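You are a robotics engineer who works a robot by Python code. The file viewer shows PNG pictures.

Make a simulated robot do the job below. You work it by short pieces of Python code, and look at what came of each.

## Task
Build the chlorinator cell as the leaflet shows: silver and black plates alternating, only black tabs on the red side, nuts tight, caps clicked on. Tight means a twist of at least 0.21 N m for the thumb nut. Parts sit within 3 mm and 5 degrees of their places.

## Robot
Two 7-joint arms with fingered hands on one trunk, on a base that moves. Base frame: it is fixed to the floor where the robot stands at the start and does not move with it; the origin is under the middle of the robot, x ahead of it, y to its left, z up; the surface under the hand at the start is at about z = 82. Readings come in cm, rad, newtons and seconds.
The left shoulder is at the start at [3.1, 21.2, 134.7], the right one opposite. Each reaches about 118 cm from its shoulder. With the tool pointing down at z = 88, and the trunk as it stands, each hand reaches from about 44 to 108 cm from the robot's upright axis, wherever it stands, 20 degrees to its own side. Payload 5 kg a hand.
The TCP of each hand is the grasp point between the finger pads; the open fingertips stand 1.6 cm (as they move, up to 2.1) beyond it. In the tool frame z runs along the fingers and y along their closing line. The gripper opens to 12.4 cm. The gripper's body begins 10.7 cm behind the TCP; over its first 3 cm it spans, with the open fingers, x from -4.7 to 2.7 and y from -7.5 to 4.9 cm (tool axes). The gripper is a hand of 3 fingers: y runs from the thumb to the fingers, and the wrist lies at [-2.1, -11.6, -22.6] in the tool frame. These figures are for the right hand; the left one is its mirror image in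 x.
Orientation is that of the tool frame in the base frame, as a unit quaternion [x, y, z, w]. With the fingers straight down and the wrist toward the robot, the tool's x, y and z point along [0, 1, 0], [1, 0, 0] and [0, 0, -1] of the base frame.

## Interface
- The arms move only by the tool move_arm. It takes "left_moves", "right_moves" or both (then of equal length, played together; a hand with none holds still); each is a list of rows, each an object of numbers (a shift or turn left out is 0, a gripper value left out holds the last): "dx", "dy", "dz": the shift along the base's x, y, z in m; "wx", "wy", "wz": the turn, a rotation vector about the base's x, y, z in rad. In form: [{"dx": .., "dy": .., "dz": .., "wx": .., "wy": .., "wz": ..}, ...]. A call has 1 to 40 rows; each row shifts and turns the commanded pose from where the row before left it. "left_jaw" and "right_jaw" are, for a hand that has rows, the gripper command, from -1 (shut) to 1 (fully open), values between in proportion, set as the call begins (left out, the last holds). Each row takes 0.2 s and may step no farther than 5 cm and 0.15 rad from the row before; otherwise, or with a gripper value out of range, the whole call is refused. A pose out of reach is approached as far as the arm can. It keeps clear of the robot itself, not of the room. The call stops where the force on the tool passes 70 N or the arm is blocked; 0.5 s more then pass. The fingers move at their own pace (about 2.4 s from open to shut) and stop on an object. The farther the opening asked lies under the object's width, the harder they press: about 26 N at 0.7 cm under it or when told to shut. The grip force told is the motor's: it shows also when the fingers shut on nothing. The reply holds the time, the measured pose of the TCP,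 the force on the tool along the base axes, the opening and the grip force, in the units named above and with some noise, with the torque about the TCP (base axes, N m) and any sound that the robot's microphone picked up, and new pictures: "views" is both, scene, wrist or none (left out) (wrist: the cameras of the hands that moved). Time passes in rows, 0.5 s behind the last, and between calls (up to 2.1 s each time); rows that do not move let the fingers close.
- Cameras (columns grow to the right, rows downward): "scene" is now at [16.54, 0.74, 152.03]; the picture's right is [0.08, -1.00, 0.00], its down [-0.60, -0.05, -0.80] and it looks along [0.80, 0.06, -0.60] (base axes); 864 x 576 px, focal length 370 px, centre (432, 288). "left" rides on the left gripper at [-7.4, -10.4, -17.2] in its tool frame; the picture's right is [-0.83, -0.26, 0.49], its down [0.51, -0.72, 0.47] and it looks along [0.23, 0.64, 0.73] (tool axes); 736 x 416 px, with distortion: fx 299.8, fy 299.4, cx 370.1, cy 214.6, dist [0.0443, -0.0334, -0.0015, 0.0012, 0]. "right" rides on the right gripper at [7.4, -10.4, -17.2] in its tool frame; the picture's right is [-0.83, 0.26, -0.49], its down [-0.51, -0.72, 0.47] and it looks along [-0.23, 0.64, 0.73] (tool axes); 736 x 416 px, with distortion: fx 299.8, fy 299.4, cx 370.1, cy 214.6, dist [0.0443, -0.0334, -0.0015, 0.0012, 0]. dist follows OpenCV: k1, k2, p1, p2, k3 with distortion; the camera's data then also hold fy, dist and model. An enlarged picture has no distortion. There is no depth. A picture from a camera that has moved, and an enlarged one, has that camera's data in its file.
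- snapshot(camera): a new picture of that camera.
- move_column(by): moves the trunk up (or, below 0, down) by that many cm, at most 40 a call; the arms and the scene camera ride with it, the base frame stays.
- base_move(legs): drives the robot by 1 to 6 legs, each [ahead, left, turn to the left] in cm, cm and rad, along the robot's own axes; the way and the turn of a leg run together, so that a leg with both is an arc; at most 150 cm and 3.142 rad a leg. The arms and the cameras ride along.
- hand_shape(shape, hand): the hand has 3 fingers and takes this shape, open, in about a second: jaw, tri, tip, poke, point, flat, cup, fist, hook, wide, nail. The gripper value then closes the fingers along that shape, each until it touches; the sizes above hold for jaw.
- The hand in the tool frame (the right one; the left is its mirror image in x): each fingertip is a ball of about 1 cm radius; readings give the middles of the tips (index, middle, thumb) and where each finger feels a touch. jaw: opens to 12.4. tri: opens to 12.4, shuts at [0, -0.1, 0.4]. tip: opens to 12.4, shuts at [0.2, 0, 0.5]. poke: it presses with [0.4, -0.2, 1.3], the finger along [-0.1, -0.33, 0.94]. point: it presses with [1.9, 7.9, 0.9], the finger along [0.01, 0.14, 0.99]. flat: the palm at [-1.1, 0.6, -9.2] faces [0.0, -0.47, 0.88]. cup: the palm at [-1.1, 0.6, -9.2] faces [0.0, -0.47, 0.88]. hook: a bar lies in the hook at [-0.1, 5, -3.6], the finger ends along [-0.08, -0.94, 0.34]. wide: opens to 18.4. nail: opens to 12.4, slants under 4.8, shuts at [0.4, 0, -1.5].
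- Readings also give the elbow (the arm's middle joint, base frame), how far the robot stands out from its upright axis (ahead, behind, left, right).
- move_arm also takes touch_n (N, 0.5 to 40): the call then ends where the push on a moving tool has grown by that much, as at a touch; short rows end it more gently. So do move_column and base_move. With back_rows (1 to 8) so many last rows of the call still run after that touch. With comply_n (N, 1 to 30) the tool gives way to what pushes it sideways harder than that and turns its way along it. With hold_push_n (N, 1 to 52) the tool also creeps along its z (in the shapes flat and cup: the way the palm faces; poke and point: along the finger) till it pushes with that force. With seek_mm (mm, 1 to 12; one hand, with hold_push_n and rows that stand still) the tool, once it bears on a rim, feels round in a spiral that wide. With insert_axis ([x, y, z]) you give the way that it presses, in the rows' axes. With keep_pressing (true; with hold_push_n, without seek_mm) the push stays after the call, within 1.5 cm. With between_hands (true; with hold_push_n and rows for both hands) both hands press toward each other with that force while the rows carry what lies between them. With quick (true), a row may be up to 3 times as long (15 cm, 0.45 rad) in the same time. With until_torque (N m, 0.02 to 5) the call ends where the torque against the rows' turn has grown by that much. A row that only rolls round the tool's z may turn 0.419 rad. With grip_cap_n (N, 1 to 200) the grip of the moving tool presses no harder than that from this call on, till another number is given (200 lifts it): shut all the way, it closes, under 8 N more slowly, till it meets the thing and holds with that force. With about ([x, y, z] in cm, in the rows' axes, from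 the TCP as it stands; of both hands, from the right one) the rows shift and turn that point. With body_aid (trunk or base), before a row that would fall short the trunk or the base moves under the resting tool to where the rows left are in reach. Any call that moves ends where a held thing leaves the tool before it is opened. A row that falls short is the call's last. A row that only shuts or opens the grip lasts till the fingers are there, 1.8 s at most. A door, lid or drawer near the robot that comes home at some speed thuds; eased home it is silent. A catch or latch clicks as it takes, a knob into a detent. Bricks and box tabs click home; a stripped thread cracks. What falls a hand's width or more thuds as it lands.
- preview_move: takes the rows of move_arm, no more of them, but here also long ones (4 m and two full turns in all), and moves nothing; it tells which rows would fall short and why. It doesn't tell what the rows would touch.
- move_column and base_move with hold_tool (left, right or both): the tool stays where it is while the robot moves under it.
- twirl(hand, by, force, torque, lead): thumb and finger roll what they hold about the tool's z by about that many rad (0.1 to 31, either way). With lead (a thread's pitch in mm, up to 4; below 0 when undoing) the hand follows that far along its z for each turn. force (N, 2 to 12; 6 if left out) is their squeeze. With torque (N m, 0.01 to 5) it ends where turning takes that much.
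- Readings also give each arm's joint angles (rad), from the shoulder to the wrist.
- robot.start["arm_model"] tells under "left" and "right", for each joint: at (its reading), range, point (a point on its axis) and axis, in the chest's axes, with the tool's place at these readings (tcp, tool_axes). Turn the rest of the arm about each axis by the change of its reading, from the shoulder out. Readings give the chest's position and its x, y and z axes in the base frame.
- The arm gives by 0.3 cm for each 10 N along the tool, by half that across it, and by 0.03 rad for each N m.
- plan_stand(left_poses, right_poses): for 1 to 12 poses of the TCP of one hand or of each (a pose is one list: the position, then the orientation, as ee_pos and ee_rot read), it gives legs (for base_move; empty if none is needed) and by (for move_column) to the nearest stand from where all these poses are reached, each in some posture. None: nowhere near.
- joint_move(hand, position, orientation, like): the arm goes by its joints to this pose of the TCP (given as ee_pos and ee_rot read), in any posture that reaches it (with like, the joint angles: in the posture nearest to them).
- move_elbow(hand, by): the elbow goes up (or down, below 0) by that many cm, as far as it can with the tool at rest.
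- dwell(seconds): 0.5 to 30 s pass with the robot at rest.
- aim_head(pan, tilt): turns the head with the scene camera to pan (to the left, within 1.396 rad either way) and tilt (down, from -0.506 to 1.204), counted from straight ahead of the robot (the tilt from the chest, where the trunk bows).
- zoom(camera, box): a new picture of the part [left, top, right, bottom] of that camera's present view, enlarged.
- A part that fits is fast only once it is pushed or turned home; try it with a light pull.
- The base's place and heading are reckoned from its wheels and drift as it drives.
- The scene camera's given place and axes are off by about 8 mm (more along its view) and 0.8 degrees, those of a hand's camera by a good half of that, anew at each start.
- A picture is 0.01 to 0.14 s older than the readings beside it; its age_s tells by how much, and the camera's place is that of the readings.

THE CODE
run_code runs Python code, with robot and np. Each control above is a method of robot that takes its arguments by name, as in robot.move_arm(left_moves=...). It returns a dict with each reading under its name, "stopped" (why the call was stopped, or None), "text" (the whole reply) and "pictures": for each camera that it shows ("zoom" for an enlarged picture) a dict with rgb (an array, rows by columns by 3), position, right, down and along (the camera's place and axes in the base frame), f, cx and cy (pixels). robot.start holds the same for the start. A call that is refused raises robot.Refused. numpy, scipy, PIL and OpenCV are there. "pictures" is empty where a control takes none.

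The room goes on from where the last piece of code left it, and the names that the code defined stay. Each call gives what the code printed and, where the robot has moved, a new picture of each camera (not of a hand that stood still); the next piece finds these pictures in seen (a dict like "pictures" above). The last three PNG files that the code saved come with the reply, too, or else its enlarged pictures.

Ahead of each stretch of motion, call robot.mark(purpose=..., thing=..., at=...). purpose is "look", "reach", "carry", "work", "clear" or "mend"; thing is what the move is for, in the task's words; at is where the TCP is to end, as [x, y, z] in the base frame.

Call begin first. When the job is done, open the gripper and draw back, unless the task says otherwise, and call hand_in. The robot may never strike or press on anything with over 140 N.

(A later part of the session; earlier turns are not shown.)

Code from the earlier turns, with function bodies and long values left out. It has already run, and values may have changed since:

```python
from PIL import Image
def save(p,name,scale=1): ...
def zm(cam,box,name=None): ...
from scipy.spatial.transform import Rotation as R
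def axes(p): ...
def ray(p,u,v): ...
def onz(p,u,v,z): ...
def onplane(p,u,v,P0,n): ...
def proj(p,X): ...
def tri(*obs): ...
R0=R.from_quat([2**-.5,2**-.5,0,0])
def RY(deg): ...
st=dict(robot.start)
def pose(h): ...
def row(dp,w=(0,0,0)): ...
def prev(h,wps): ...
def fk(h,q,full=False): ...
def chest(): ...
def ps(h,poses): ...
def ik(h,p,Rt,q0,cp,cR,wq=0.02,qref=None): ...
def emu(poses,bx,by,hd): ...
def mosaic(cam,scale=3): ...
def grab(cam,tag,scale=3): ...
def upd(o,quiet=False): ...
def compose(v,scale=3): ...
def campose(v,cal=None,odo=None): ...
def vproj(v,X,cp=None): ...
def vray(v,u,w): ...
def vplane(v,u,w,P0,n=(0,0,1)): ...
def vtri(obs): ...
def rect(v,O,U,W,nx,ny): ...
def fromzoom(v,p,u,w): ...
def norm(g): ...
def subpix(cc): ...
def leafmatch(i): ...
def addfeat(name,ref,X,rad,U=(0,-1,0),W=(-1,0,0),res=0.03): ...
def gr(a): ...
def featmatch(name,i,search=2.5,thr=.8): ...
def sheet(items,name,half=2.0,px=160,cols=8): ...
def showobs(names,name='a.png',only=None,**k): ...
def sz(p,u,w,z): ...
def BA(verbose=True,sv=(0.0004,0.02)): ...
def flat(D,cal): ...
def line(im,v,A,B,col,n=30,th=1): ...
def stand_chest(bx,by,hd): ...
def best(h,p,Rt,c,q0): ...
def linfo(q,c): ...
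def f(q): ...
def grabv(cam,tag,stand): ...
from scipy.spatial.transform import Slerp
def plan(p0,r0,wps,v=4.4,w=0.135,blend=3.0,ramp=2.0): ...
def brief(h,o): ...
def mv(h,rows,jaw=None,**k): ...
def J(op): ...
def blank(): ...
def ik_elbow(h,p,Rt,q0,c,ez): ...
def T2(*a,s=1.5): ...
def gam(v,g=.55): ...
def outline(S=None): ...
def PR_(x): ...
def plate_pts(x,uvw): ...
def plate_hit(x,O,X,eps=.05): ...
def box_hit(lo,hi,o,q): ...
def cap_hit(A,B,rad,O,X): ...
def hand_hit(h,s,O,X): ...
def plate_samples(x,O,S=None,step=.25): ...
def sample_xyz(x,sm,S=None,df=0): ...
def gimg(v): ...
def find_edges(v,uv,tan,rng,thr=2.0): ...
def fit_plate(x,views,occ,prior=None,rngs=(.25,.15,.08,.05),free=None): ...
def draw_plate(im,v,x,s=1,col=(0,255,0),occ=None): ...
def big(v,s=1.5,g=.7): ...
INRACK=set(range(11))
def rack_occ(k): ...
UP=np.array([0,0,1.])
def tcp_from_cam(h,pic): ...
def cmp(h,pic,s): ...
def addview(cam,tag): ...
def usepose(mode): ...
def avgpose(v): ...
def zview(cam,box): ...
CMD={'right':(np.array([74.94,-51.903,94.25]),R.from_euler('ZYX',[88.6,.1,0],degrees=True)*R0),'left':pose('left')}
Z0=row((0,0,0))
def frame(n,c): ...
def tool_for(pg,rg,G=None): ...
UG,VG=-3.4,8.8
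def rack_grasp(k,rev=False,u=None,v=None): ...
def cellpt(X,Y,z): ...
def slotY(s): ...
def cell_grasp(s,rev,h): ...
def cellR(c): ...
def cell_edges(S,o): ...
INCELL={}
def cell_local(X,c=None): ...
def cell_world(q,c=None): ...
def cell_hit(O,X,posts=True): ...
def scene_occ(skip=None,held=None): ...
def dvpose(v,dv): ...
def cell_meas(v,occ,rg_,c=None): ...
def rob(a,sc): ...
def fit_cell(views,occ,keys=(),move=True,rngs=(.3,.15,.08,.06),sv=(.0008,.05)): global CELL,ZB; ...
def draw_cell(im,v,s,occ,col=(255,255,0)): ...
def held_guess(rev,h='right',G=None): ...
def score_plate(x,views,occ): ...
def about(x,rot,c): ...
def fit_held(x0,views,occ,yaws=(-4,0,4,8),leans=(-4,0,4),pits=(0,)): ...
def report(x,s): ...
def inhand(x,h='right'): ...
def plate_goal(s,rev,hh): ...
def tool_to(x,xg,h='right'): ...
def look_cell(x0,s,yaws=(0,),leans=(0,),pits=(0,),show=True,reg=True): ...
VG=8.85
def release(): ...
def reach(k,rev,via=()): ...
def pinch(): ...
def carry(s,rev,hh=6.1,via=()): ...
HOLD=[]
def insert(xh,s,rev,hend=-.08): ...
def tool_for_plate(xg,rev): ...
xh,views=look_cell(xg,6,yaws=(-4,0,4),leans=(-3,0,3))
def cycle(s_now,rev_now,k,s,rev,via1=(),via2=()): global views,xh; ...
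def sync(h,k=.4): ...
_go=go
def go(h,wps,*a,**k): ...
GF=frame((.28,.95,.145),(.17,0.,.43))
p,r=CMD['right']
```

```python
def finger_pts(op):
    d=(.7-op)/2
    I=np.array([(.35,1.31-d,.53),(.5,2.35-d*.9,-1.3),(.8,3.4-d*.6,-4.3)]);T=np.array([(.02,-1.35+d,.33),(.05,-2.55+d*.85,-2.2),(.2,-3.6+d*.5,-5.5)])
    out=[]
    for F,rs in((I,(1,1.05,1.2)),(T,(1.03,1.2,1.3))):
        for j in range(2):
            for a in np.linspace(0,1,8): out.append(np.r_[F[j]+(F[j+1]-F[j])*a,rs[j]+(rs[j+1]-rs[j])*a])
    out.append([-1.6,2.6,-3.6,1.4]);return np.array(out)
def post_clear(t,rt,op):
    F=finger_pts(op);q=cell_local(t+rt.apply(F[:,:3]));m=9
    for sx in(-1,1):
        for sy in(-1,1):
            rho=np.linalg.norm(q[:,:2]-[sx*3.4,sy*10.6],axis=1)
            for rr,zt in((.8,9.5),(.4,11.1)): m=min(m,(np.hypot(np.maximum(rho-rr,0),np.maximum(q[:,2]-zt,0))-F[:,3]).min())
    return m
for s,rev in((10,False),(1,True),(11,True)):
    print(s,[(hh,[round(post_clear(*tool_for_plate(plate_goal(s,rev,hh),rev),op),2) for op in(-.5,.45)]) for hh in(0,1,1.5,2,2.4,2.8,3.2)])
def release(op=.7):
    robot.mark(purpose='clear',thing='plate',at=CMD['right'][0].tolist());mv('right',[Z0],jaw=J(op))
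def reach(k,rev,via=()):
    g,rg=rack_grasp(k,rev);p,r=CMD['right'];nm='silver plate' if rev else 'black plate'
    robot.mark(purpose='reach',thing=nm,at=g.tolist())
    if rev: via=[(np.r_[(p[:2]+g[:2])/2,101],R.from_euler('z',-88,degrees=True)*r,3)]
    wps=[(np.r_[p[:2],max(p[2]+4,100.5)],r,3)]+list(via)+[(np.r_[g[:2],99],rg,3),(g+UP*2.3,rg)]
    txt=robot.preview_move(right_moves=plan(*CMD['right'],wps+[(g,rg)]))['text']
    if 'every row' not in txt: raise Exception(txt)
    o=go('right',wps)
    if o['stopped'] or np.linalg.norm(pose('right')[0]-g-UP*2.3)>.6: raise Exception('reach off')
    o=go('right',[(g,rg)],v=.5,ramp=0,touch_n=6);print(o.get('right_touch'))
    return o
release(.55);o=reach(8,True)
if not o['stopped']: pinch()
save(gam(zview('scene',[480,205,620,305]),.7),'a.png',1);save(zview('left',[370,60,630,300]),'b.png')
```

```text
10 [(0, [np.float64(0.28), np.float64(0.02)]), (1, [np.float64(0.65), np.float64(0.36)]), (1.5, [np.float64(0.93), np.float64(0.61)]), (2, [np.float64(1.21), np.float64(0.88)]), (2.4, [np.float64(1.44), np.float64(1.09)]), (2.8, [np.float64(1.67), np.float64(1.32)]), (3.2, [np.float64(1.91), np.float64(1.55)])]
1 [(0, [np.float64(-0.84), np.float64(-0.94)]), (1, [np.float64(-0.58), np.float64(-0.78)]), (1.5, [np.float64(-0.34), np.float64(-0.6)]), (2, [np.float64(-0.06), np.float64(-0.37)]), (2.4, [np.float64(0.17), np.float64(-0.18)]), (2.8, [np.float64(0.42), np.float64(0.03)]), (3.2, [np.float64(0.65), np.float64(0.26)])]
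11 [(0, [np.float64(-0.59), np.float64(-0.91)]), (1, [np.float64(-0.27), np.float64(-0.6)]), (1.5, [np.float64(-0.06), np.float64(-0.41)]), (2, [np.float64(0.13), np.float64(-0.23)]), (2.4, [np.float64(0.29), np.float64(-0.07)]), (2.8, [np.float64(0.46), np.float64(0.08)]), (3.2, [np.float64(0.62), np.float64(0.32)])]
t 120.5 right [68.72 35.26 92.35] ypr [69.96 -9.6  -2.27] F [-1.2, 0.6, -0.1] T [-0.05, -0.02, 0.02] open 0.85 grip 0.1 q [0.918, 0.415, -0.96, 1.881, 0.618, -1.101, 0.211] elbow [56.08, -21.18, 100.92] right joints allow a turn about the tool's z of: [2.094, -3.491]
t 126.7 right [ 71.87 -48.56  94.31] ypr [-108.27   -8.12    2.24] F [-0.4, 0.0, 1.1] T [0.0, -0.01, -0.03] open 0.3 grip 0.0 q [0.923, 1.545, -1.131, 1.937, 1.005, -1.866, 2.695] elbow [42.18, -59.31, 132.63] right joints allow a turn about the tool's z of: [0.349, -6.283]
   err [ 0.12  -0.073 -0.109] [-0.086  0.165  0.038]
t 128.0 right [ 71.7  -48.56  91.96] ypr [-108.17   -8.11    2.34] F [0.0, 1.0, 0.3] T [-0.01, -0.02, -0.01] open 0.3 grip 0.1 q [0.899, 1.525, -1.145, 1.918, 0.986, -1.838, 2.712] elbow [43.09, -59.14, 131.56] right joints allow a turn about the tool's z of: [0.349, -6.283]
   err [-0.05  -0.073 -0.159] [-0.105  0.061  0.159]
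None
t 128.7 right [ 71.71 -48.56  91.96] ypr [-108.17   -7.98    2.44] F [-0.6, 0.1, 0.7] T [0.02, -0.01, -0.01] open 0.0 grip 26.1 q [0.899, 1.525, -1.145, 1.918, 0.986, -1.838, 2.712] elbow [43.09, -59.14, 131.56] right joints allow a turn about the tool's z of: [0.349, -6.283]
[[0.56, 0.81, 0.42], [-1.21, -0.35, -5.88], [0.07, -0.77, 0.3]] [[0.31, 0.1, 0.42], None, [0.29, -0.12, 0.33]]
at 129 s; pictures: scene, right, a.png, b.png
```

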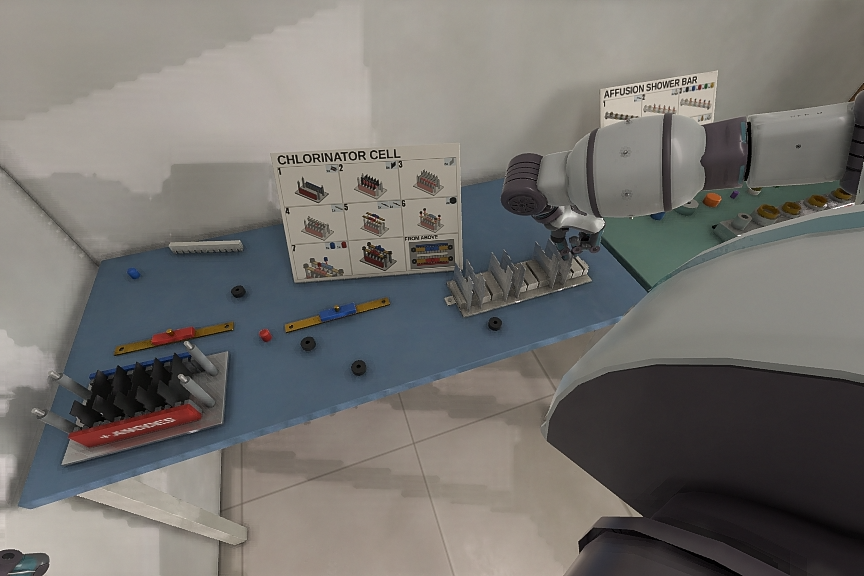

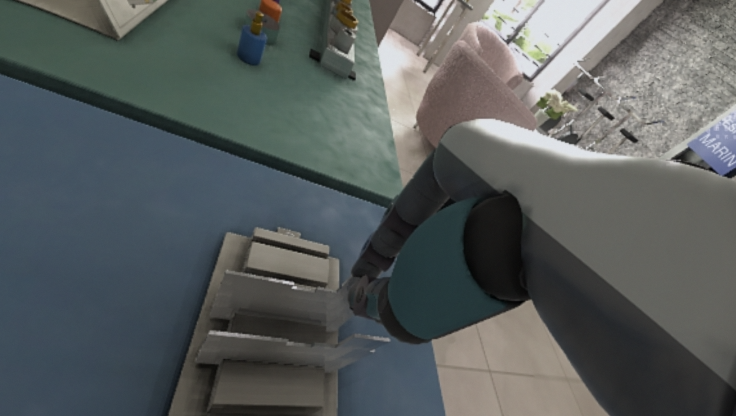

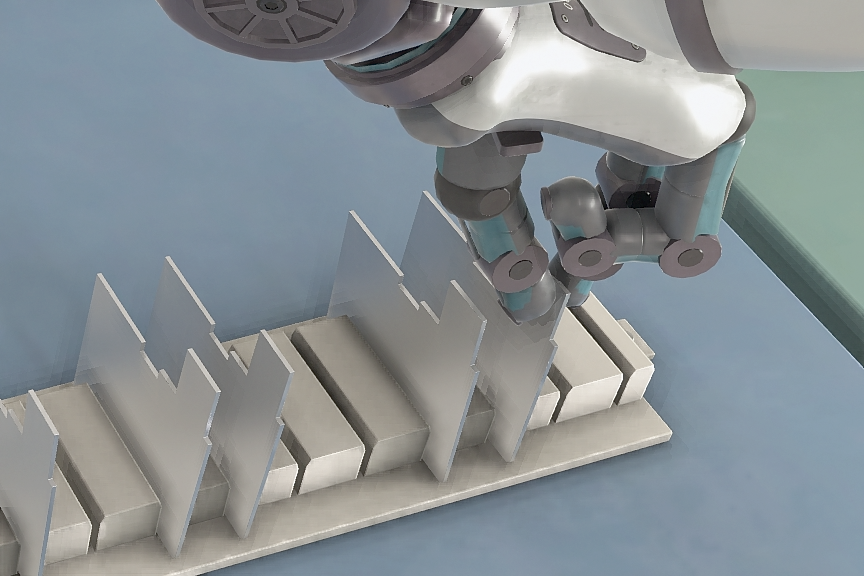

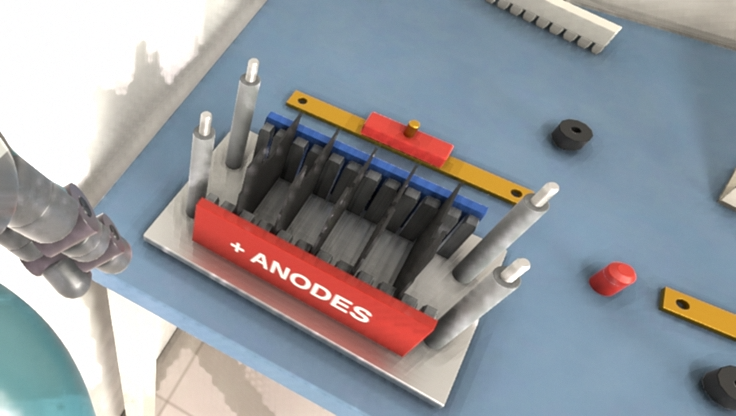

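```python
HOLDB=list(HOLD)
rh=GF[1]*RY(-90).inv()*R.from_euler('y',3.8,degrees=True);HOLD=[(GF[0]-rh.apply([UG,0,8.7]),rh)]
def carry(s,rev,hh=9.9,via=()):
    p,r=CMD['right'];xg=plate_goal(s,rev,hh);t,rt=tool_for_plate(xg,rev);nm='silver plate' if rev else 'black plate'
    via=[(np.r_[(p[:2]+t[:2])/2,106],R.from_euler('z',88,degrees=True)*r,3)]
    wps=[(np.r_[p[:2],105],r,2.5)]+via+[(np.r_[t[:2],106.5],rt,2.5),(t,rt)]
    rows=plan(*CMD['right'],wps);txt=robot.preview_move(right_moves=rows)['text']
    if 'every row' not in txt: raise Exception(txt)
    robot.mark(purpose='carry',thing=nm,at=t.tolist())
    o=go('right',wps,hold=1);print(st['right_fingertips'],o.get('right_touch'))
    if o['stopped']: raise Exception(o['stopped'])
    return xg
INRACK.discard(8)
xg=carry(1,True)
_lc=look_cell
def look_cell(x0,s,yaws=(0,),leans=(0,),pits=(0,),show=True):
    vl=zview('left',[370,30,630,280]);vr=zview('right',[290,250,500,416]);vsn=zview('scene',[0,315,235,475]);views=[vl,vr,vsn]
    print('  cell reg',fit_cell(views,scene_occ(held=x0),move=False,rngs=(.2,.1,.06),sv=(.0012,.08)),[np.r_[np.degrees(v['dv'][:3]),v['dv'][3:]].round(2) for v in views])
    res=fit_held(x0,views,scene_occ(skip=s),yaws,leans,pits);x=res[0][1];print('  ',res[0]);report(x,s)
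    ims=[]
    for v in views:
        im=big(v,1.5,.9);draw_plate(im,v,x,1.5,occ=scene_occ(skip=s));uv=vproj(v,plate_pts(x,[0,0,3.5]))*1.5;a=int(np.clip(uv[0]-250,0,im.shape[1]-500));b=int(np.clip(uv[1]-280,0,im.shape[0]-560));ims.append(im[b:b+560,a:a+500])
    Image.fromarray(np.hstack(ims)).save('a.png')
    return x,views
xh,views=look_cell(xg,1,yaws=(-4,0,4),leans=(-3,0,3),pits=(-2,2));inhand(xh)
```

```text
Traceback (most recent call last):
  File "code61", line 15, in <module>
    xg=carry(1,True)
  File "code61", line 9, in carry
    if 'every row' not in txt: raise Exception(txt)
                               ^^^^^^^^^^^^^^^^^^^^
Exception: right hand would fall short: row 23, 24, 25, 26, 27, 28, 29 (row 23: joint 1, 2 at its end (1 is at the shoulder); short by 2.9 cm and 0.087 rad; another posture of the arm reaches the last pose; with body_aid the robot looks for a place from which the rows are in reach)
right fingertips at the last pose, as now bent (base frame): [[76.3, 50.1, 102.0], [77.9, 47.4, 108.0], [76.2, 48.4, 102.0]]
at 129 s; pictures: scene
```

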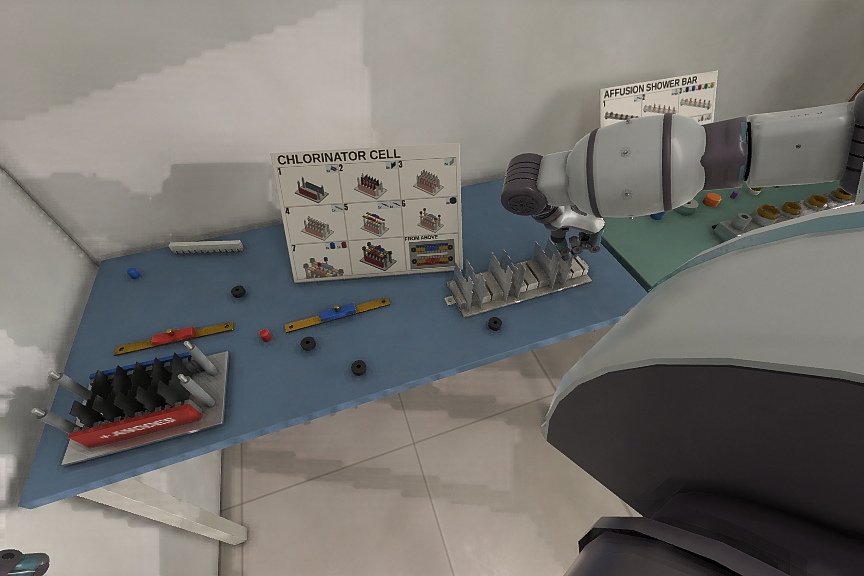

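```python
def carry_wps(s,hh,fr,dx=0,z0=104.,zm_=104.5):
    p,r=CMD['right'];xg=plate_goal(s,True,hh);t,rt=tool_for_plate(xg,True)
    rv=(rt*r.inv()).as_rotvec()
    if rv[2]<0: rv=rv*(1-2*np.pi/np.linalg.norm(rv))
    wps=[(np.r_[p[:2],z0],r,2.5)]
    for a,b in fr: wps.append((np.r_[p[:2]+(t[:2]-p[:2])*a+[dx*np.sin(np.pi*a),0],zm_+(106.5-zm_)*a],R.from_rotvec(rv*b)*r,4))
    return wps+[(np.r_[t[:2],106.5],rt,2.5),(t,rt)],xg
for fr in([(.5,.5)],[(.25,.5),(.6,.9)],[(.12,.4),(.4,.85)],[(.35,.55),(.7,.9)],[(.4,.2),(.7,.55)]):
    for dx in(0,5,-5):
        wps,_=carry_wps(1,9.9,fr,dx);rows=plan(*CMD['right'],wps);print(fr,dx,len(rows),robot.preview_move(right_moves=rows[:40])['text'].split('\n')[0][:170])
blank()
```

```text
[(0.5, 0.5)] 0 29 every row is in reach
[(0.5, 0.5)] 5 29 every row is in reach
[(0.5, 0.5)] -5 29 right hand would fall short: row 23, 24, 25, 26, 27, 28, 29 (row 23: joint 1, 2 at its end (1 is at the shoulder); short by 2.8 cm and 0.07 rad; another posture of the ar
[(0.25, 0.5), (0.6, 0.9)] 0 35 every row is in reach
[(0.25, 0.5), (0.6, 0.9)] 5 35 every row is in reach
[(0.25, 0.5), (0.6, 0.9)] -5 35 right hand would fall short: row 15, 16, 17 (row 15: joint 4 at its end (1 is at the shoulder); short by 1.9 cm and 0.105 rad; another posture of the arm reaches the last
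[(0.12, 0.4), (0.4, 0.85)] 0 39 every row is in reach
[(0.12, 0.4), (0.4, 0.85)] 5 39 every row is in reach
[(0.12, 0.4), (0.4, 0.85)] -5 39 every row is in reach
[(0.35, 0.55), (0.7, 0.9)] 0 33 every row is in reach
[(0.35, 0.55), (0.7, 0.9)] 5 33 every row is in reach
[(0.35, 0.55), (0.7, 0.9)] -5 33 right hand would fall short: row 14, 15, 16, 17 (row 14: joint 4 at its end (1 is at the shoulder); short by 1.9 cm and 0.087 rad; another posture of the arm reaches the 
[(0.4, 0.2), (0.7, 0.55)] 0 33 right hand would fall short: row 21, 22, 23, 24, 25, 26, 27, 28, 29, 30, 31, 32, 33 (row 21: joint 1, 2 at its end (1 is at the shoulder); short by 3.3 cm and 0.122 rad; 
[(0.4, 0.2), (0.7, 0.55)] 5 33 right hand would fall short: row 21, 22, 23, 24, 25, 26, 27, 28, 29, 30, 31, 32, 33 (row 21: joint 1, 2 at its end (1 is at the shoulder); short by 1.3 cm and 0.035 rad; 
[(0.4, 0.2), (0.7, 0.55)] -5 33 right hand would fall short: row 20, 21, 22, 23, 25, 26, 27, 28, 29, 30, 31, 32, 33 (row 20: joint 1, 2 at its end (1 is at the shoulder); short by 2.3 cm and 0.07 rad; a
at 129 s; pictures: scene, a.png
```

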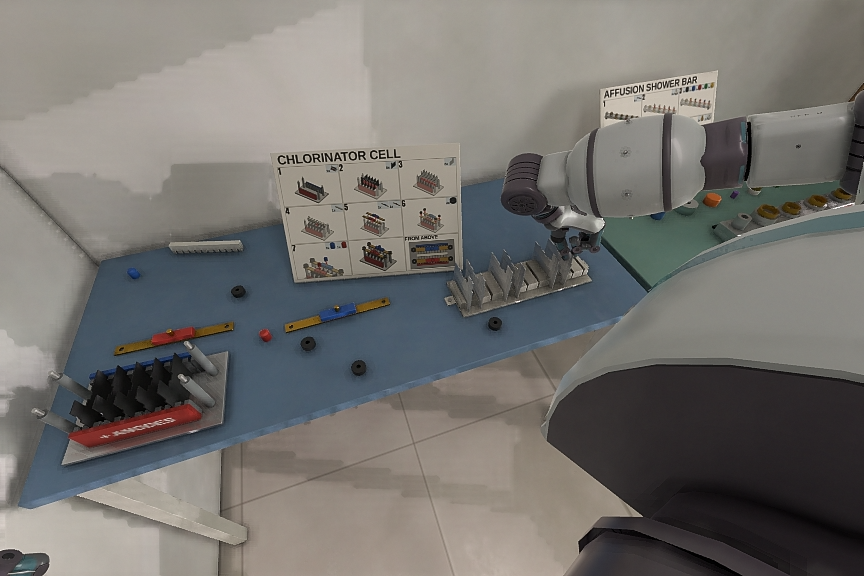

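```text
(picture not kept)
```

```python
def carry(s,rev,hh=9.9,via=()):
    for fr,dx in(([(.35,.55),(.7,.9)],3),([(.25,.5),(.6,.9)],4),([(.12,.4),(.4,.85)],4),([(.2,.5),(.5,.9)],7)):
        wps,xg=carry_wps(s,hh,fr,dx);rows=plan(*CMD['right'],wps)
        if len(rows)>39: continue
        txt=robot.preview_move(right_moves=rows)['text']
        if 'every row' in txt: break
    else: raise Exception(txt)
    robot.mark(purpose='carry',thing='silver plate',at=wps[-1][0].tolist())
    o=go('right',wps,hold=1);print(fr,st['right_fingertips'],o.get('right_touch'))
    if o['stopped']: raise Exception(o['stopped'])
    return xg
xg=carry(1,True)
def look_cell(x0,s,yaws=(0,),leans=(0,),pits=(0,),show=True):
    vl=zview('left',[370,30,630,280]);vr=zview('right',[290,250,500,416]);vsn=zview('scene',[0,315,235,475]);views=[vl,vr,vsn]
    print('  cell reg',fit_cell(views,scene_occ(held=x0),move=False,rngs=(.2,.1,.06),sv=(.0012,.08)),[np.r_[np.degrees(v['dv'][:3]),v['dv'][3:]].round(2) for v in views])
    res=fit_held(x0,views,scene_occ(skip=s),yaws,leans,pits);x=res[0][1];print('  ',res[0]);report(x,s)
    ims=[]
    for v in views:
        im=big(v,1.5,.9);draw_plate(im,v,x,1.5,occ=scene_occ(skip=s));uv=vproj(v,plate_pts(x,[0,0,3.5]))*1.5;a=int(np.clip(uv[0]-250,0,im.shape[1]-500));b=int(np.clip(uv[1]-280,0,im.shape[0]-560));ims.append(im[b:b+560,a:a+500])
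    Image.fromarray(np.hstack(ims)).save('a.png')
    return x,views
xh,views=look_cell(xg,1,yaws=(-4,0,4),leans=(-3,0,3),pits=(-2,2));inhand(xh)
```

```text
t 135.7 right [ 76.56  48.69 102.43] ypr [68.26 -6.8   5.98] F [0.1, 0.5, -0.3] T [0.03, 0.03, 0.01] open 0.0 grip 26.2 q [1.433, 0.26, -1.269, 1.443, 1.059, -0.948, 0.314] elbow [66.78, -9.13, 118.33] right joints allow a turn about the tool's z of: [2.967, -1.745]
   err [-0.113 -0.416  0.042] [-0.103 -0.02  -0.176]
[(0.35, 0.55), (0.7, 0.9)] [[0.45, 0.83, 0.53], [-1.15, -0.34, -7.09], [0.0, -0.67, 0.29]] [[0.21, 0.2, 0.35], None, [0.13, -0.03, 0.41]]
  cell reg [(342, 0.014), (24, 0.002), (323, 0.006)] [array([ 0.03,  0.  , -0.04, -0.  ,  0.03, -0.12]), array([ 0.03,  0.02, -0.01,  0.06,  0.06,  0.05]), array([-0.02,  0.  ,  0.01,  0.04,  0.  , -0.  ])]
   ((np.int64(278), 356), array([ 72.937,  49.002,  93.55 , 175.073,   0.86 ,  -0.346]), [(121, 0.009), (68, 0.004), (114, 0.005)])
   tab end bottom [ 4.844 -0.545 10.139] top [ 4.887 -0.441 17.108]
   far end bottom [-5.095 -0.471 10.199] top [-5.052 -0.366 17.168]
  in hand: normal [-0.274 -0.949 -0.158] up [ 0.102  0.134 -0.986] pinch uv [-3.394  0.018  8.494]
at 136 s; pictures: scene, right, a.png
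```

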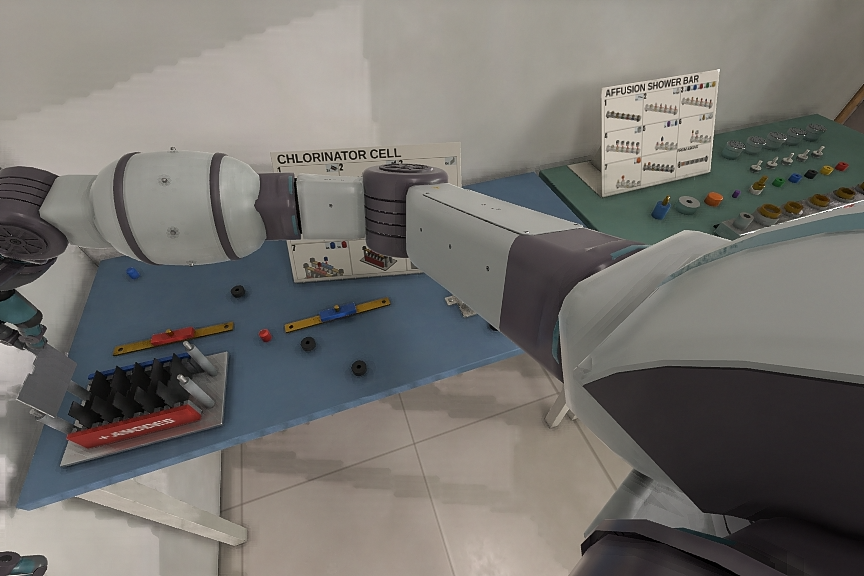

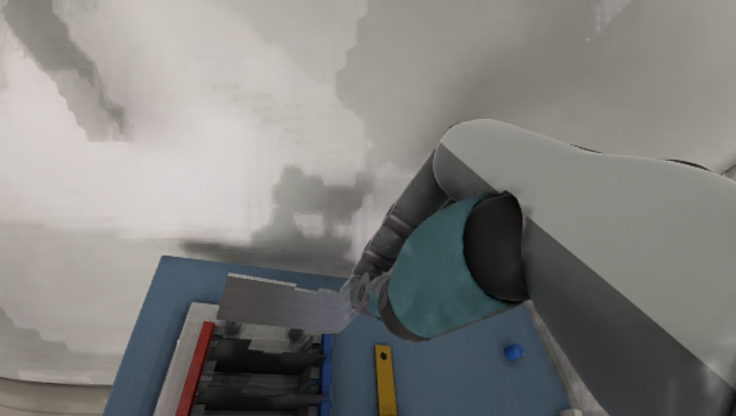

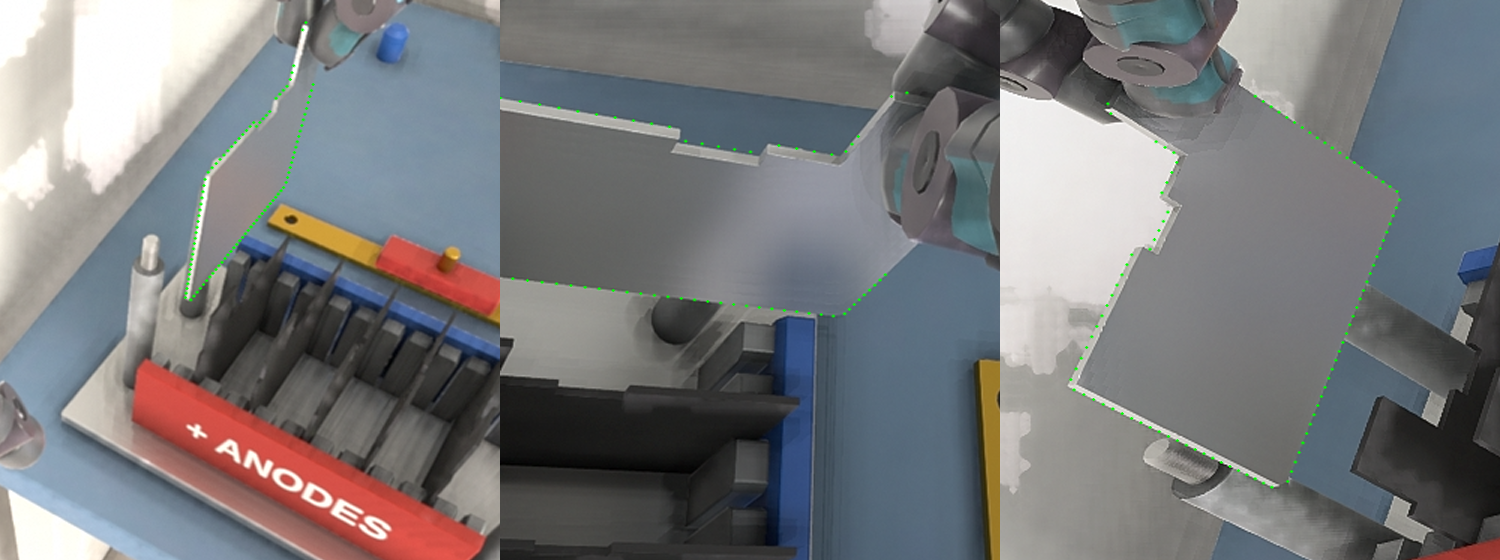

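```python
def lower(xh,s,rev,hh=5.5):
    p,r=pose('right');HOLD.append((r.inv().apply(xh[:3]-p),r.inv()*PR_(xh)))
    xg=plate_goal(s,rev,hh);dR=PR_(xg)*PR_(xh).inv();t=xg[:3]+dR.apply(p-xh[:3]);rt=dR*r
    robot.mark(purpose='carry',thing='silver plate',at=t.tolist())
    go('right',[(np.r_[t[:2],p[2]-1.5],rt,.5),(t,rt)],v=1.3,w=.04,ramp=1)
    return look_cell(xg,s)[0]
HOLD=[];xh=lower(xh,1,True);inhand(xh)
print([(hh,[round(post_clear(*tool_for_plate(plate_goal(1,True,hh),True),op),2) for op in(-.5,.6)]) for hh in(1.5,2,2.4,2.8,3.2)])
```

```text
t 137.1 right [76.6  49.18 97.98] ypr [68.89 -7.76  6.01] F [-0.5, 0.1, 0.4] T [0.03, -0.02, -0.01] open 0.0 grip 26.1 q [1.388, 0.251, -1.293, 1.407, 1.033, -0.873, 0.286] elbow [66.06, -9.13, 116.22] right joints allow a turn about the tool's z of: [2.793, -1.745]
   err [-0.063  0.096  0.198] [0.075 0.086 0.205]
  cell reg [(362, 0.015), (40, 0.006), (289, 0.005)] [array([ 0.04,  0.04,  0.02, -0.03,  0.  , -0.06]), array([ 0.03, -0.  ,  0.03,  0.  ,  0.11,  0.  ]), array([-0.03, -0.  , -0.  ,  0.04,  0.  , -0.  ])]
   ((np.int64(211), 348), array([ 72.871,  49.685,  89.101, 176.129,  -1.761,  -0.487]), [(119, 0.02), (67, 0.008), (112, 0.022)])
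   tab end bottom [4.724 0.225 5.678] top [ 4.786  0.011 12.644]
   far end bottom [-5.215  0.112  5.762] top [-5.153 -0.101 12.728]
  in hand: normal [-0.284 -0.95  -0.129] up [ 0.087  0.108 -0.99 ] pinch uv [-3.495 -0.125  8.503]
[(1.5, [np.float64(-0.05), np.float64(-0.43)]), (2, [np.float64(0.14), np.float64(-0.27)]), (2.4, [np.float64(0.29), np.float64(-0.12)]), (2.8, [np.float64(0.44), np.float64(0.01)]), (3.2, [np.float64(0.6), np.float64(0.19)])]
at 137 s; pictures: scene, right, a.png
```

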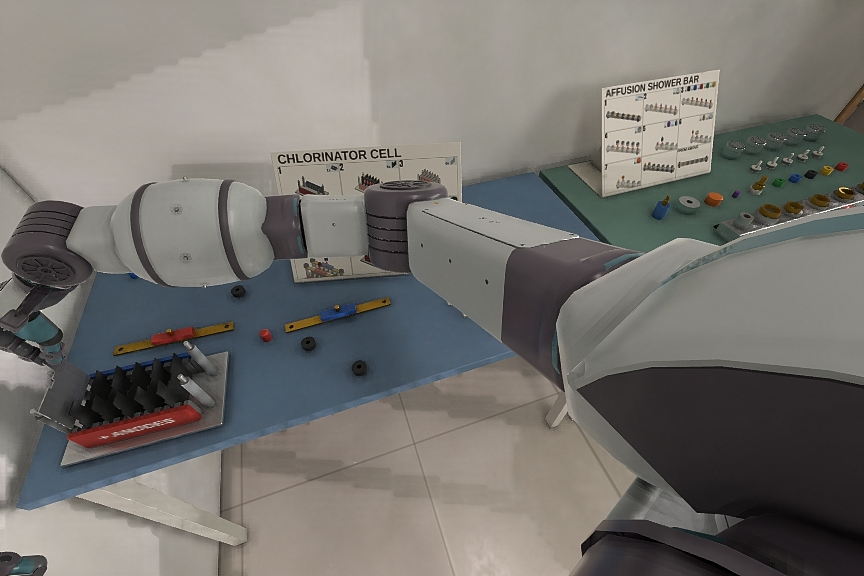

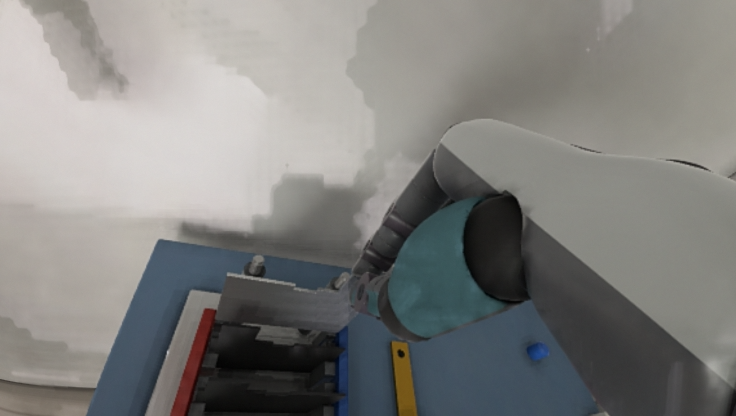

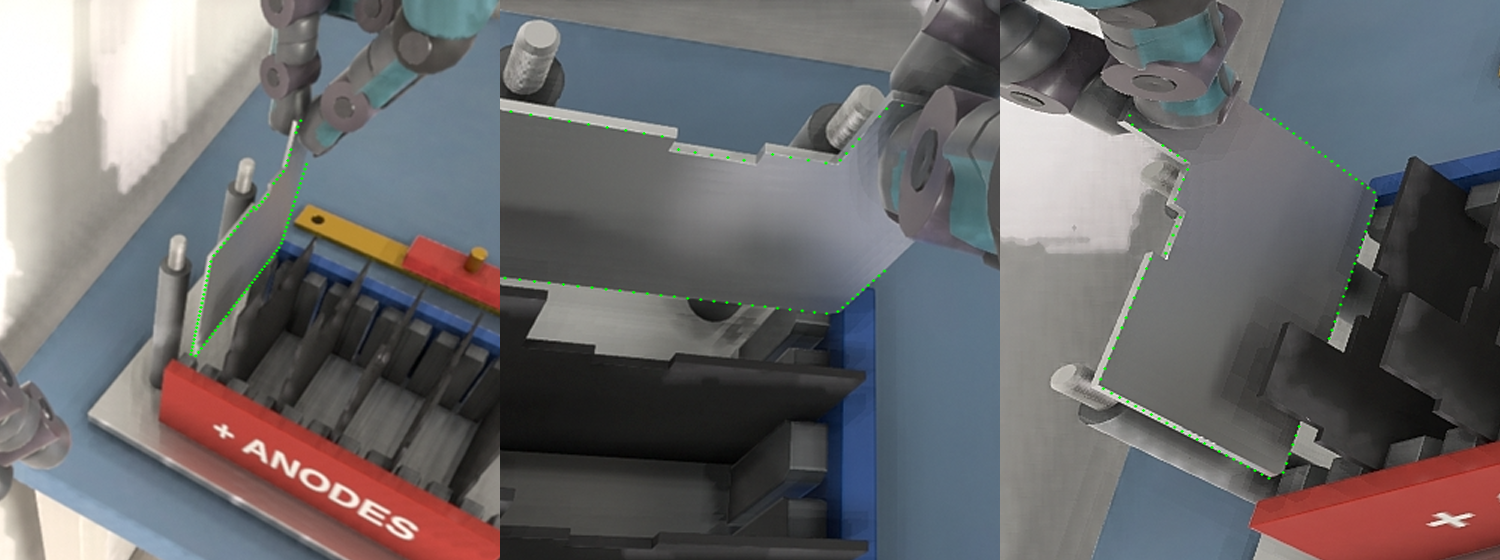

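```python
_ps=plate_samples;CREASE=True
def plate_samples(x,O,S=None,step=.25):
    sm=_ps(x,O,S,step)
    if not CREASE: return sm
    o=PR_(x).inv().apply(O-np.array(x[:3]));ex=sm[sm[:,2]!=np.sign(o[1])].copy();ex[:,2]*=-1
    return np.vstack([sm,ex])
def fit_held(x0,views,occ,yaws=(0,),leans=(0,),pits=(0,),prior=(.6,.6,.5,5,5,4)):
    c=plate_pts(x0,[UG,0,VG]);res=[]
    def run(xs,rngs):
        try:
            x,e,D=fit_plate(xs,views,occ,prior=prior,rngs=rngs);res.append((score_plate(x,views,occ),x,e))
        except Exception as ex: pass
    for a in yaws:
        for b in leans:
            for cc in pits: run(about(x0,R.from_euler('ZXY',[a,b,cc],degrees=True),c),(.45,.25,.12,.06))
    run(x0,(.1,.06,.05));res.sort(key=lambda r:-r[0][0]);xb=res[0][1]
    for dy,dl in((.15,0),(-.15,0),(0,1.5),(0,-1.5),(.15,1.5),(-.15,1.5),(.15,-1.5),(-.15,-1.5)): run(xb+[0,dy,0,0,dl,0],(.08,.06,.05))
    res.sort(key=lambda r:-r[0][0]);return res
def from_hold(i=-1):
    p,r=pose('right');return np.r_[p+r.apply(HOLD[i][0]),(r*HOLD[i][1]).as_euler('ZXY',degrees=True)]
x0=from_hold();report(x0,1)
xh,views=look_cell(x0,1);inhand(xh)
```

```text
tab end bottom [4.885 0.106 5.696] top [ 4.896  0.098 12.666]
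   far end bottom [-5.055  0.07   5.712] top [-5.044  0.062 12.682]
  cell reg [(362, 0.015), (36, 0.005), (285, 0.005)] [array([ 0.04,  0.04,  0.02, -0.03,  0.  , -0.06]), array([ 0.03, -0.  ,  0.03, -0.  ,  0.1 , -0.  ]), array([-0.03, -0.  , -0.  ,  0.04,  0.01, -0.  ])]
   ((np.int64(391), 507), array([ 72.927,  49.676,  89.102, 175.946,  -0.08 ,  -0.291]), [(172, 0.015), (98, 0.005), (171, 0.007)])
   tab end bottom [4.781 0.203 5.695] top [ 4.816  0.193 12.665]
   far end bottom [-5.159  0.125  5.746] top [-5.123  0.115 12.716]
  in hand: normal [-0.278 -0.947 -0.158] up [ 0.098  0.135 -0.986] pinch uv [-3.468  0.107  8.49 ]
at 137 s; pictures: a.png
```

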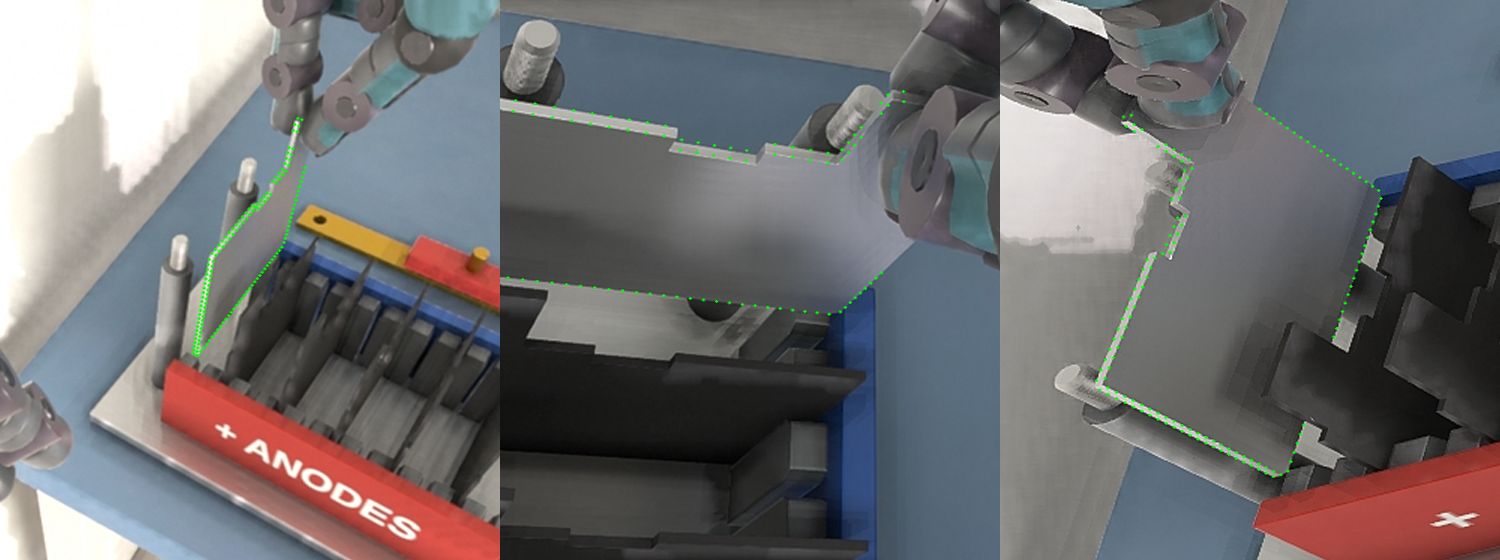

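```python
ok=insert(xh,1,True,hend=2.3);print(ok)
```

```text
t 139.2 right [76.86 49.02 94.58] ypr [68.33 -7.68  5.68] F [-0.5, -0.7, -1.0] T [0.0, -0.01, 0.03] open 0.0 grip 26.0 q [1.358, 0.251, -1.318, 1.381, 1.012, -0.826, 0.284] elbow [65.39, -9.12, 114.93] right joints allow a turn about the tool's z of: [2.793, -1.571]
  err [0.133 0.031 0.002] height 2.301711718590255 [[0.19, 0.17, 0.35], None, [0.2, -0.03, 0.44]]
  cell reg [(377, 0.013), (41, 0.005), (309, 0.006)] [array([ 0.03,  0.05,  0.01, -0.02,  0.01, -0.08]), array([-0.01, -0.01,  0.04, -0.02,  0.03, -0.1 ]), array([-0.02,  0.  , -0.  ,  0.04,  0.  ,  0.  ])]
   ((np.int64(243), 340), array([ 73.079,  49.395,  85.56 , 174.9  ,   0.293,  -0.672]), [(111, 0.017), (63, 0.005), (117, 0.006)])
   tab end bottom [ 4.955 -0.157  2.12 ] top [ 5.037 -0.122  9.089]
   far end bottom [-4.984 -0.053  2.237] top [-4.902 -0.018  9.206]
True
at 139 s; pictures: scene, right, a.png
```

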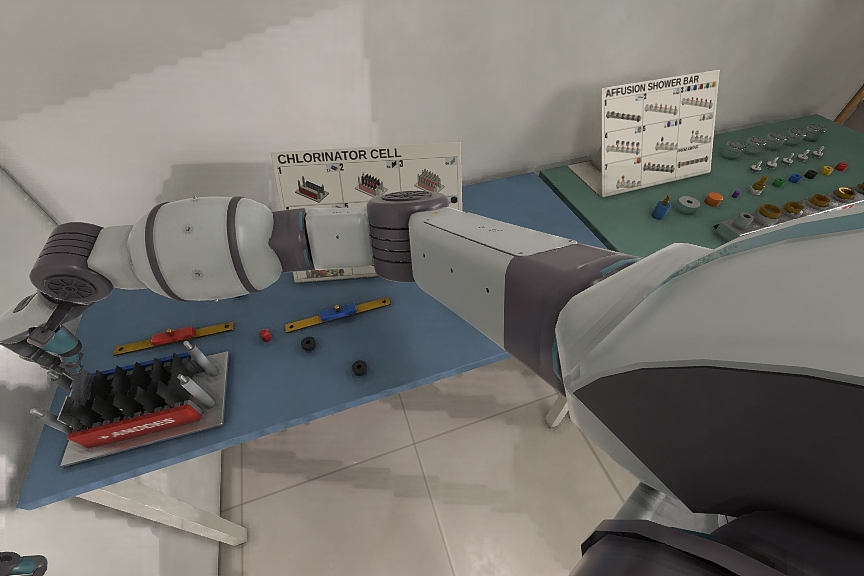

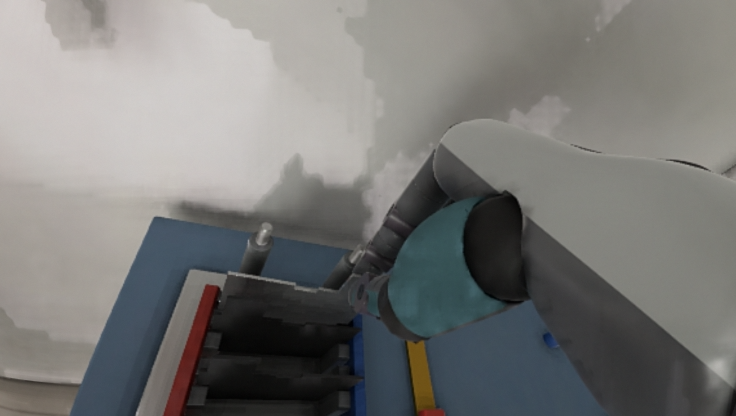

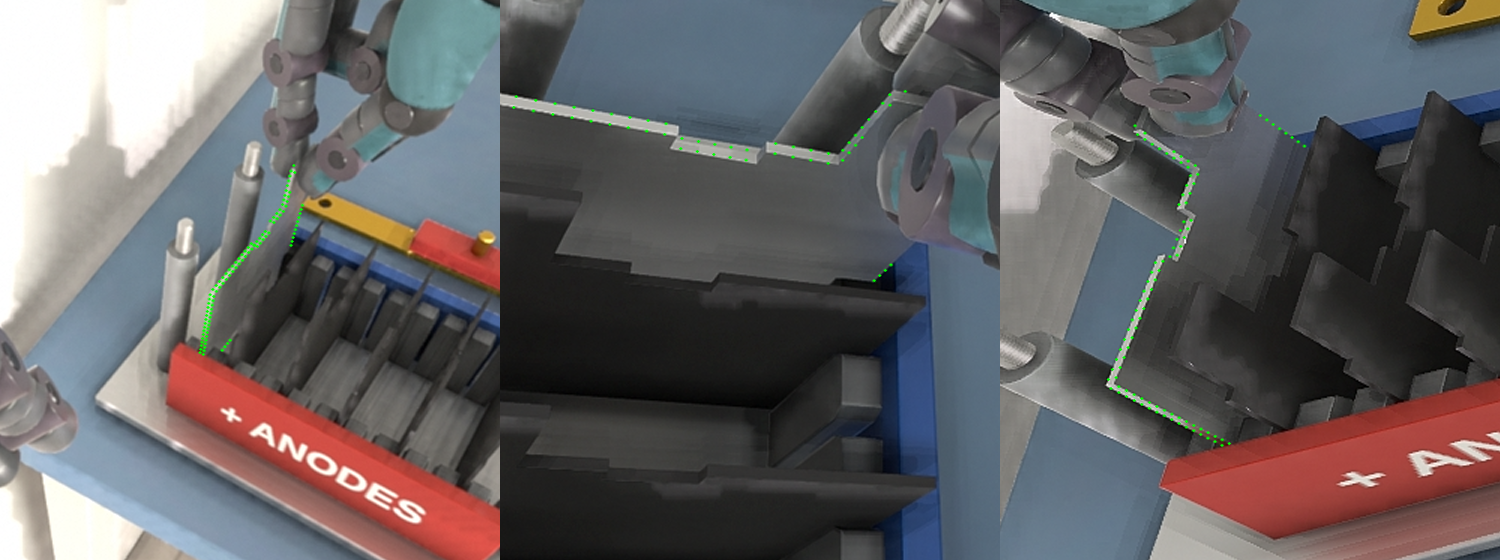

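```python
release(.5);print(st.get('right_touch'),st['right_fingertips'])
x,views=look_cell(plate_goal(1,True,0),1)
```

```text
t 140.5 right [76.86 49.02 94.62] ypr [68.31 -7.75  5.93] F [-0.1, 0.7, 0.4] T [0.01, -0.02, -0.02] open 0.41 grip 0.0 q [1.358, 0.251, -1.318, 1.379, 1.014, -0.826, 0.283] elbow [65.39, -9.12, 114.93] right joints allow a turn about the tool's z of: [2.793, -1.571]
[[0.19, 0.17, 0.35], None, [0.2, -0.03, 0.44]] [[0.28, 1.32, 0.57], [-1.18, -0.44, -6.49], [0.02, -1.28, 0.49]]
  cell reg [(386, 0.014), (59, 0.004), (324, 0.006)] [array([ 0.02,  0.06,  0.  , -0.03,  0.02, -0.07]), array([-0.  ,  0.  ,  0.02,  0.02,  0.03, -0.07]), array([-0.02,  0.  ,  0.  ,  0.03,  0.01, -0.  ])]
   ((np.int64(203), 285), array([ 72.978,  49.388,  83.376, 175.592,   0.065,  -0.27 ]), [(99, 0.015), (62, 0.011), (82, 0.009)])
   tab end bottom [ 4.855 -0.111 -0.029] top [ 4.888 -0.103  6.941]
   far end bottom [-5.085 -0.128  0.018] top [-5.052 -0.12   6.988]
at 140 s; pictures: scene, right, a.png
```

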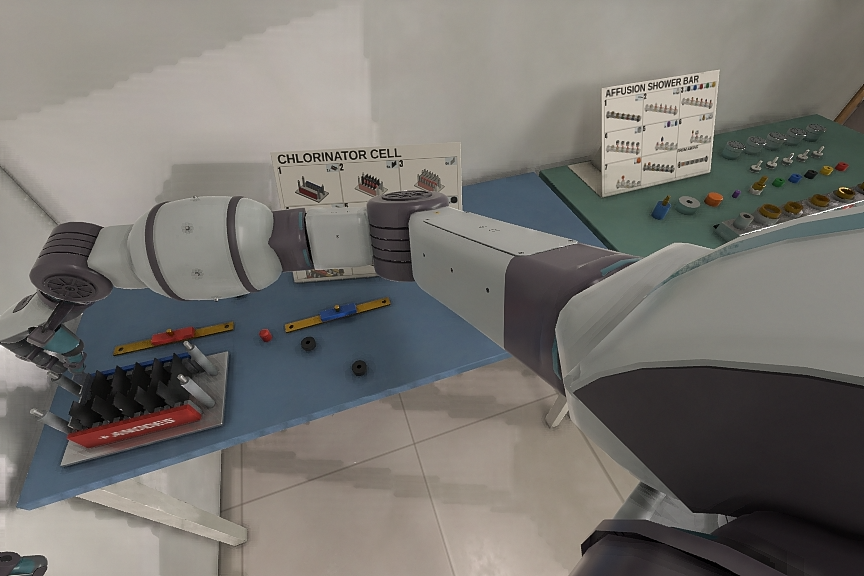

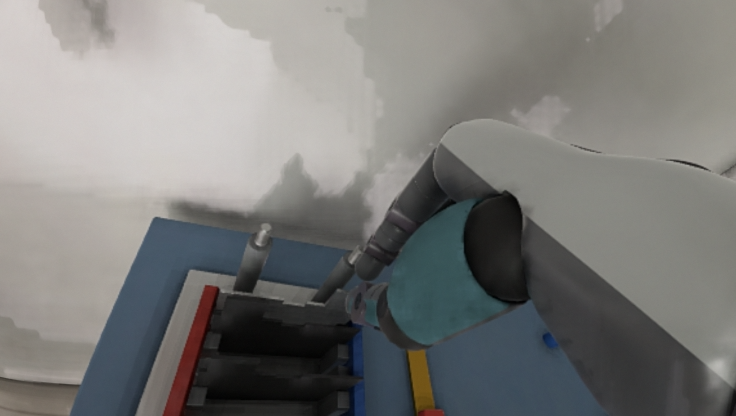

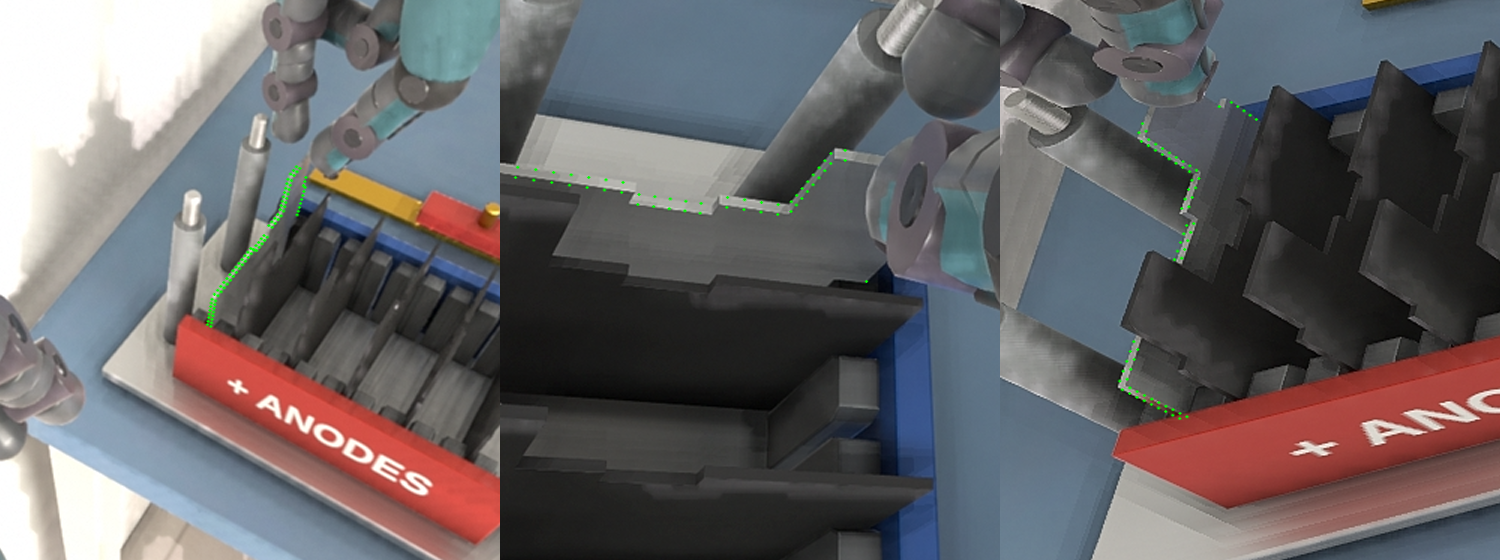

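```python
INCELL[1]=plate_goal(1,True,0)
o=reach(7,True)
if o['stopped']: raise Exception('touch')
pinch();INRACK.discard(7)
xg=carry(3,True,6.1)
xh,views=look_cell(from_hold(),3,yaws=(-3,0,3),leans=(-2,0,2));inhand(xh)
```

```text
t 146.6 right [ 71.86 -45.46  94.3 ] ypr [-108.6    -7.9     2.11] F [0.6, 0.3, -0.9] T [-0.01, 0.01, 0.0] open 0.49 grip 0.1 q [1.213, 1.517, -1.391, 1.97, 1.035, -1.909, 2.747] elbow [43.84, -58.62, 131.69] right joints allow a turn about the tool's z of: [0.175, -2.269]
   err [ 0.016 -0.062 -0.119] [ 0.161  0.217 -0.307]
t 148.0 right [ 71.78 -45.35  92.03] ypr [-108.6    -7.9     2.11] F [0.2, 0.1, 0.0] T [-0.02, -0.01, -0.02] open 0.49 grip 0.1 q [1.183, 1.494, -1.405, 1.948, 1.019, -1.876, 2.766] elbow [44.1, -58.45, 131.26] right joints allow a turn about the tool's z of: [0.175, -2.269]
   err [-0.064  0.048 -0.089] [ 0.161  0.217 -0.307]
None
t 149.0 right [ 71.78 -45.39  92.04] ypr [-108.73   -7.91    2.12] F [0.7, -0.2, 0.0] T [-0.03, 0.0, -0.19] open 0.01 grip 25.9 q [1.183, 1.496, -1.405, 1.946, 1.019, -1.876, 2.766] elbow [44.1, -58.45, 131.26] right joints allow a turn about the tool's z of: [0.175, -2.269]
[[1.19, 0.45, 0.5], [-1.18, -0.37, -6.02], [0.03, -0.82, 0.27]] [[1.02, -0.12, 0.44], None, [0.23, -0.12, 0.43]]
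Traceback (most recent call last):
  File "code68", line 6, in <module>
    xg=carry(3,True,6.1)
  File "code63", line 8, in carry
    else: raise Exception(txt)
          ^^^^^^^^^^^^^^^^^^^^
Exception: right hand would fall short: row 4 (row 4: joint 6 at its end (1 is at the shoulder); short by 2.3 cm and 0.035 rad; another posture of the arm reaches the last pose; with body_aid the robot looks for a place from which the rows are in reach)
right fingertips at the last pose, as now bent (base frame): [[75.6, 46.7, 97.9], [77.9, 44.0, 104.1], [76.3, 45.1, 97.8]]
at 149 s; pictures: scene, right
```

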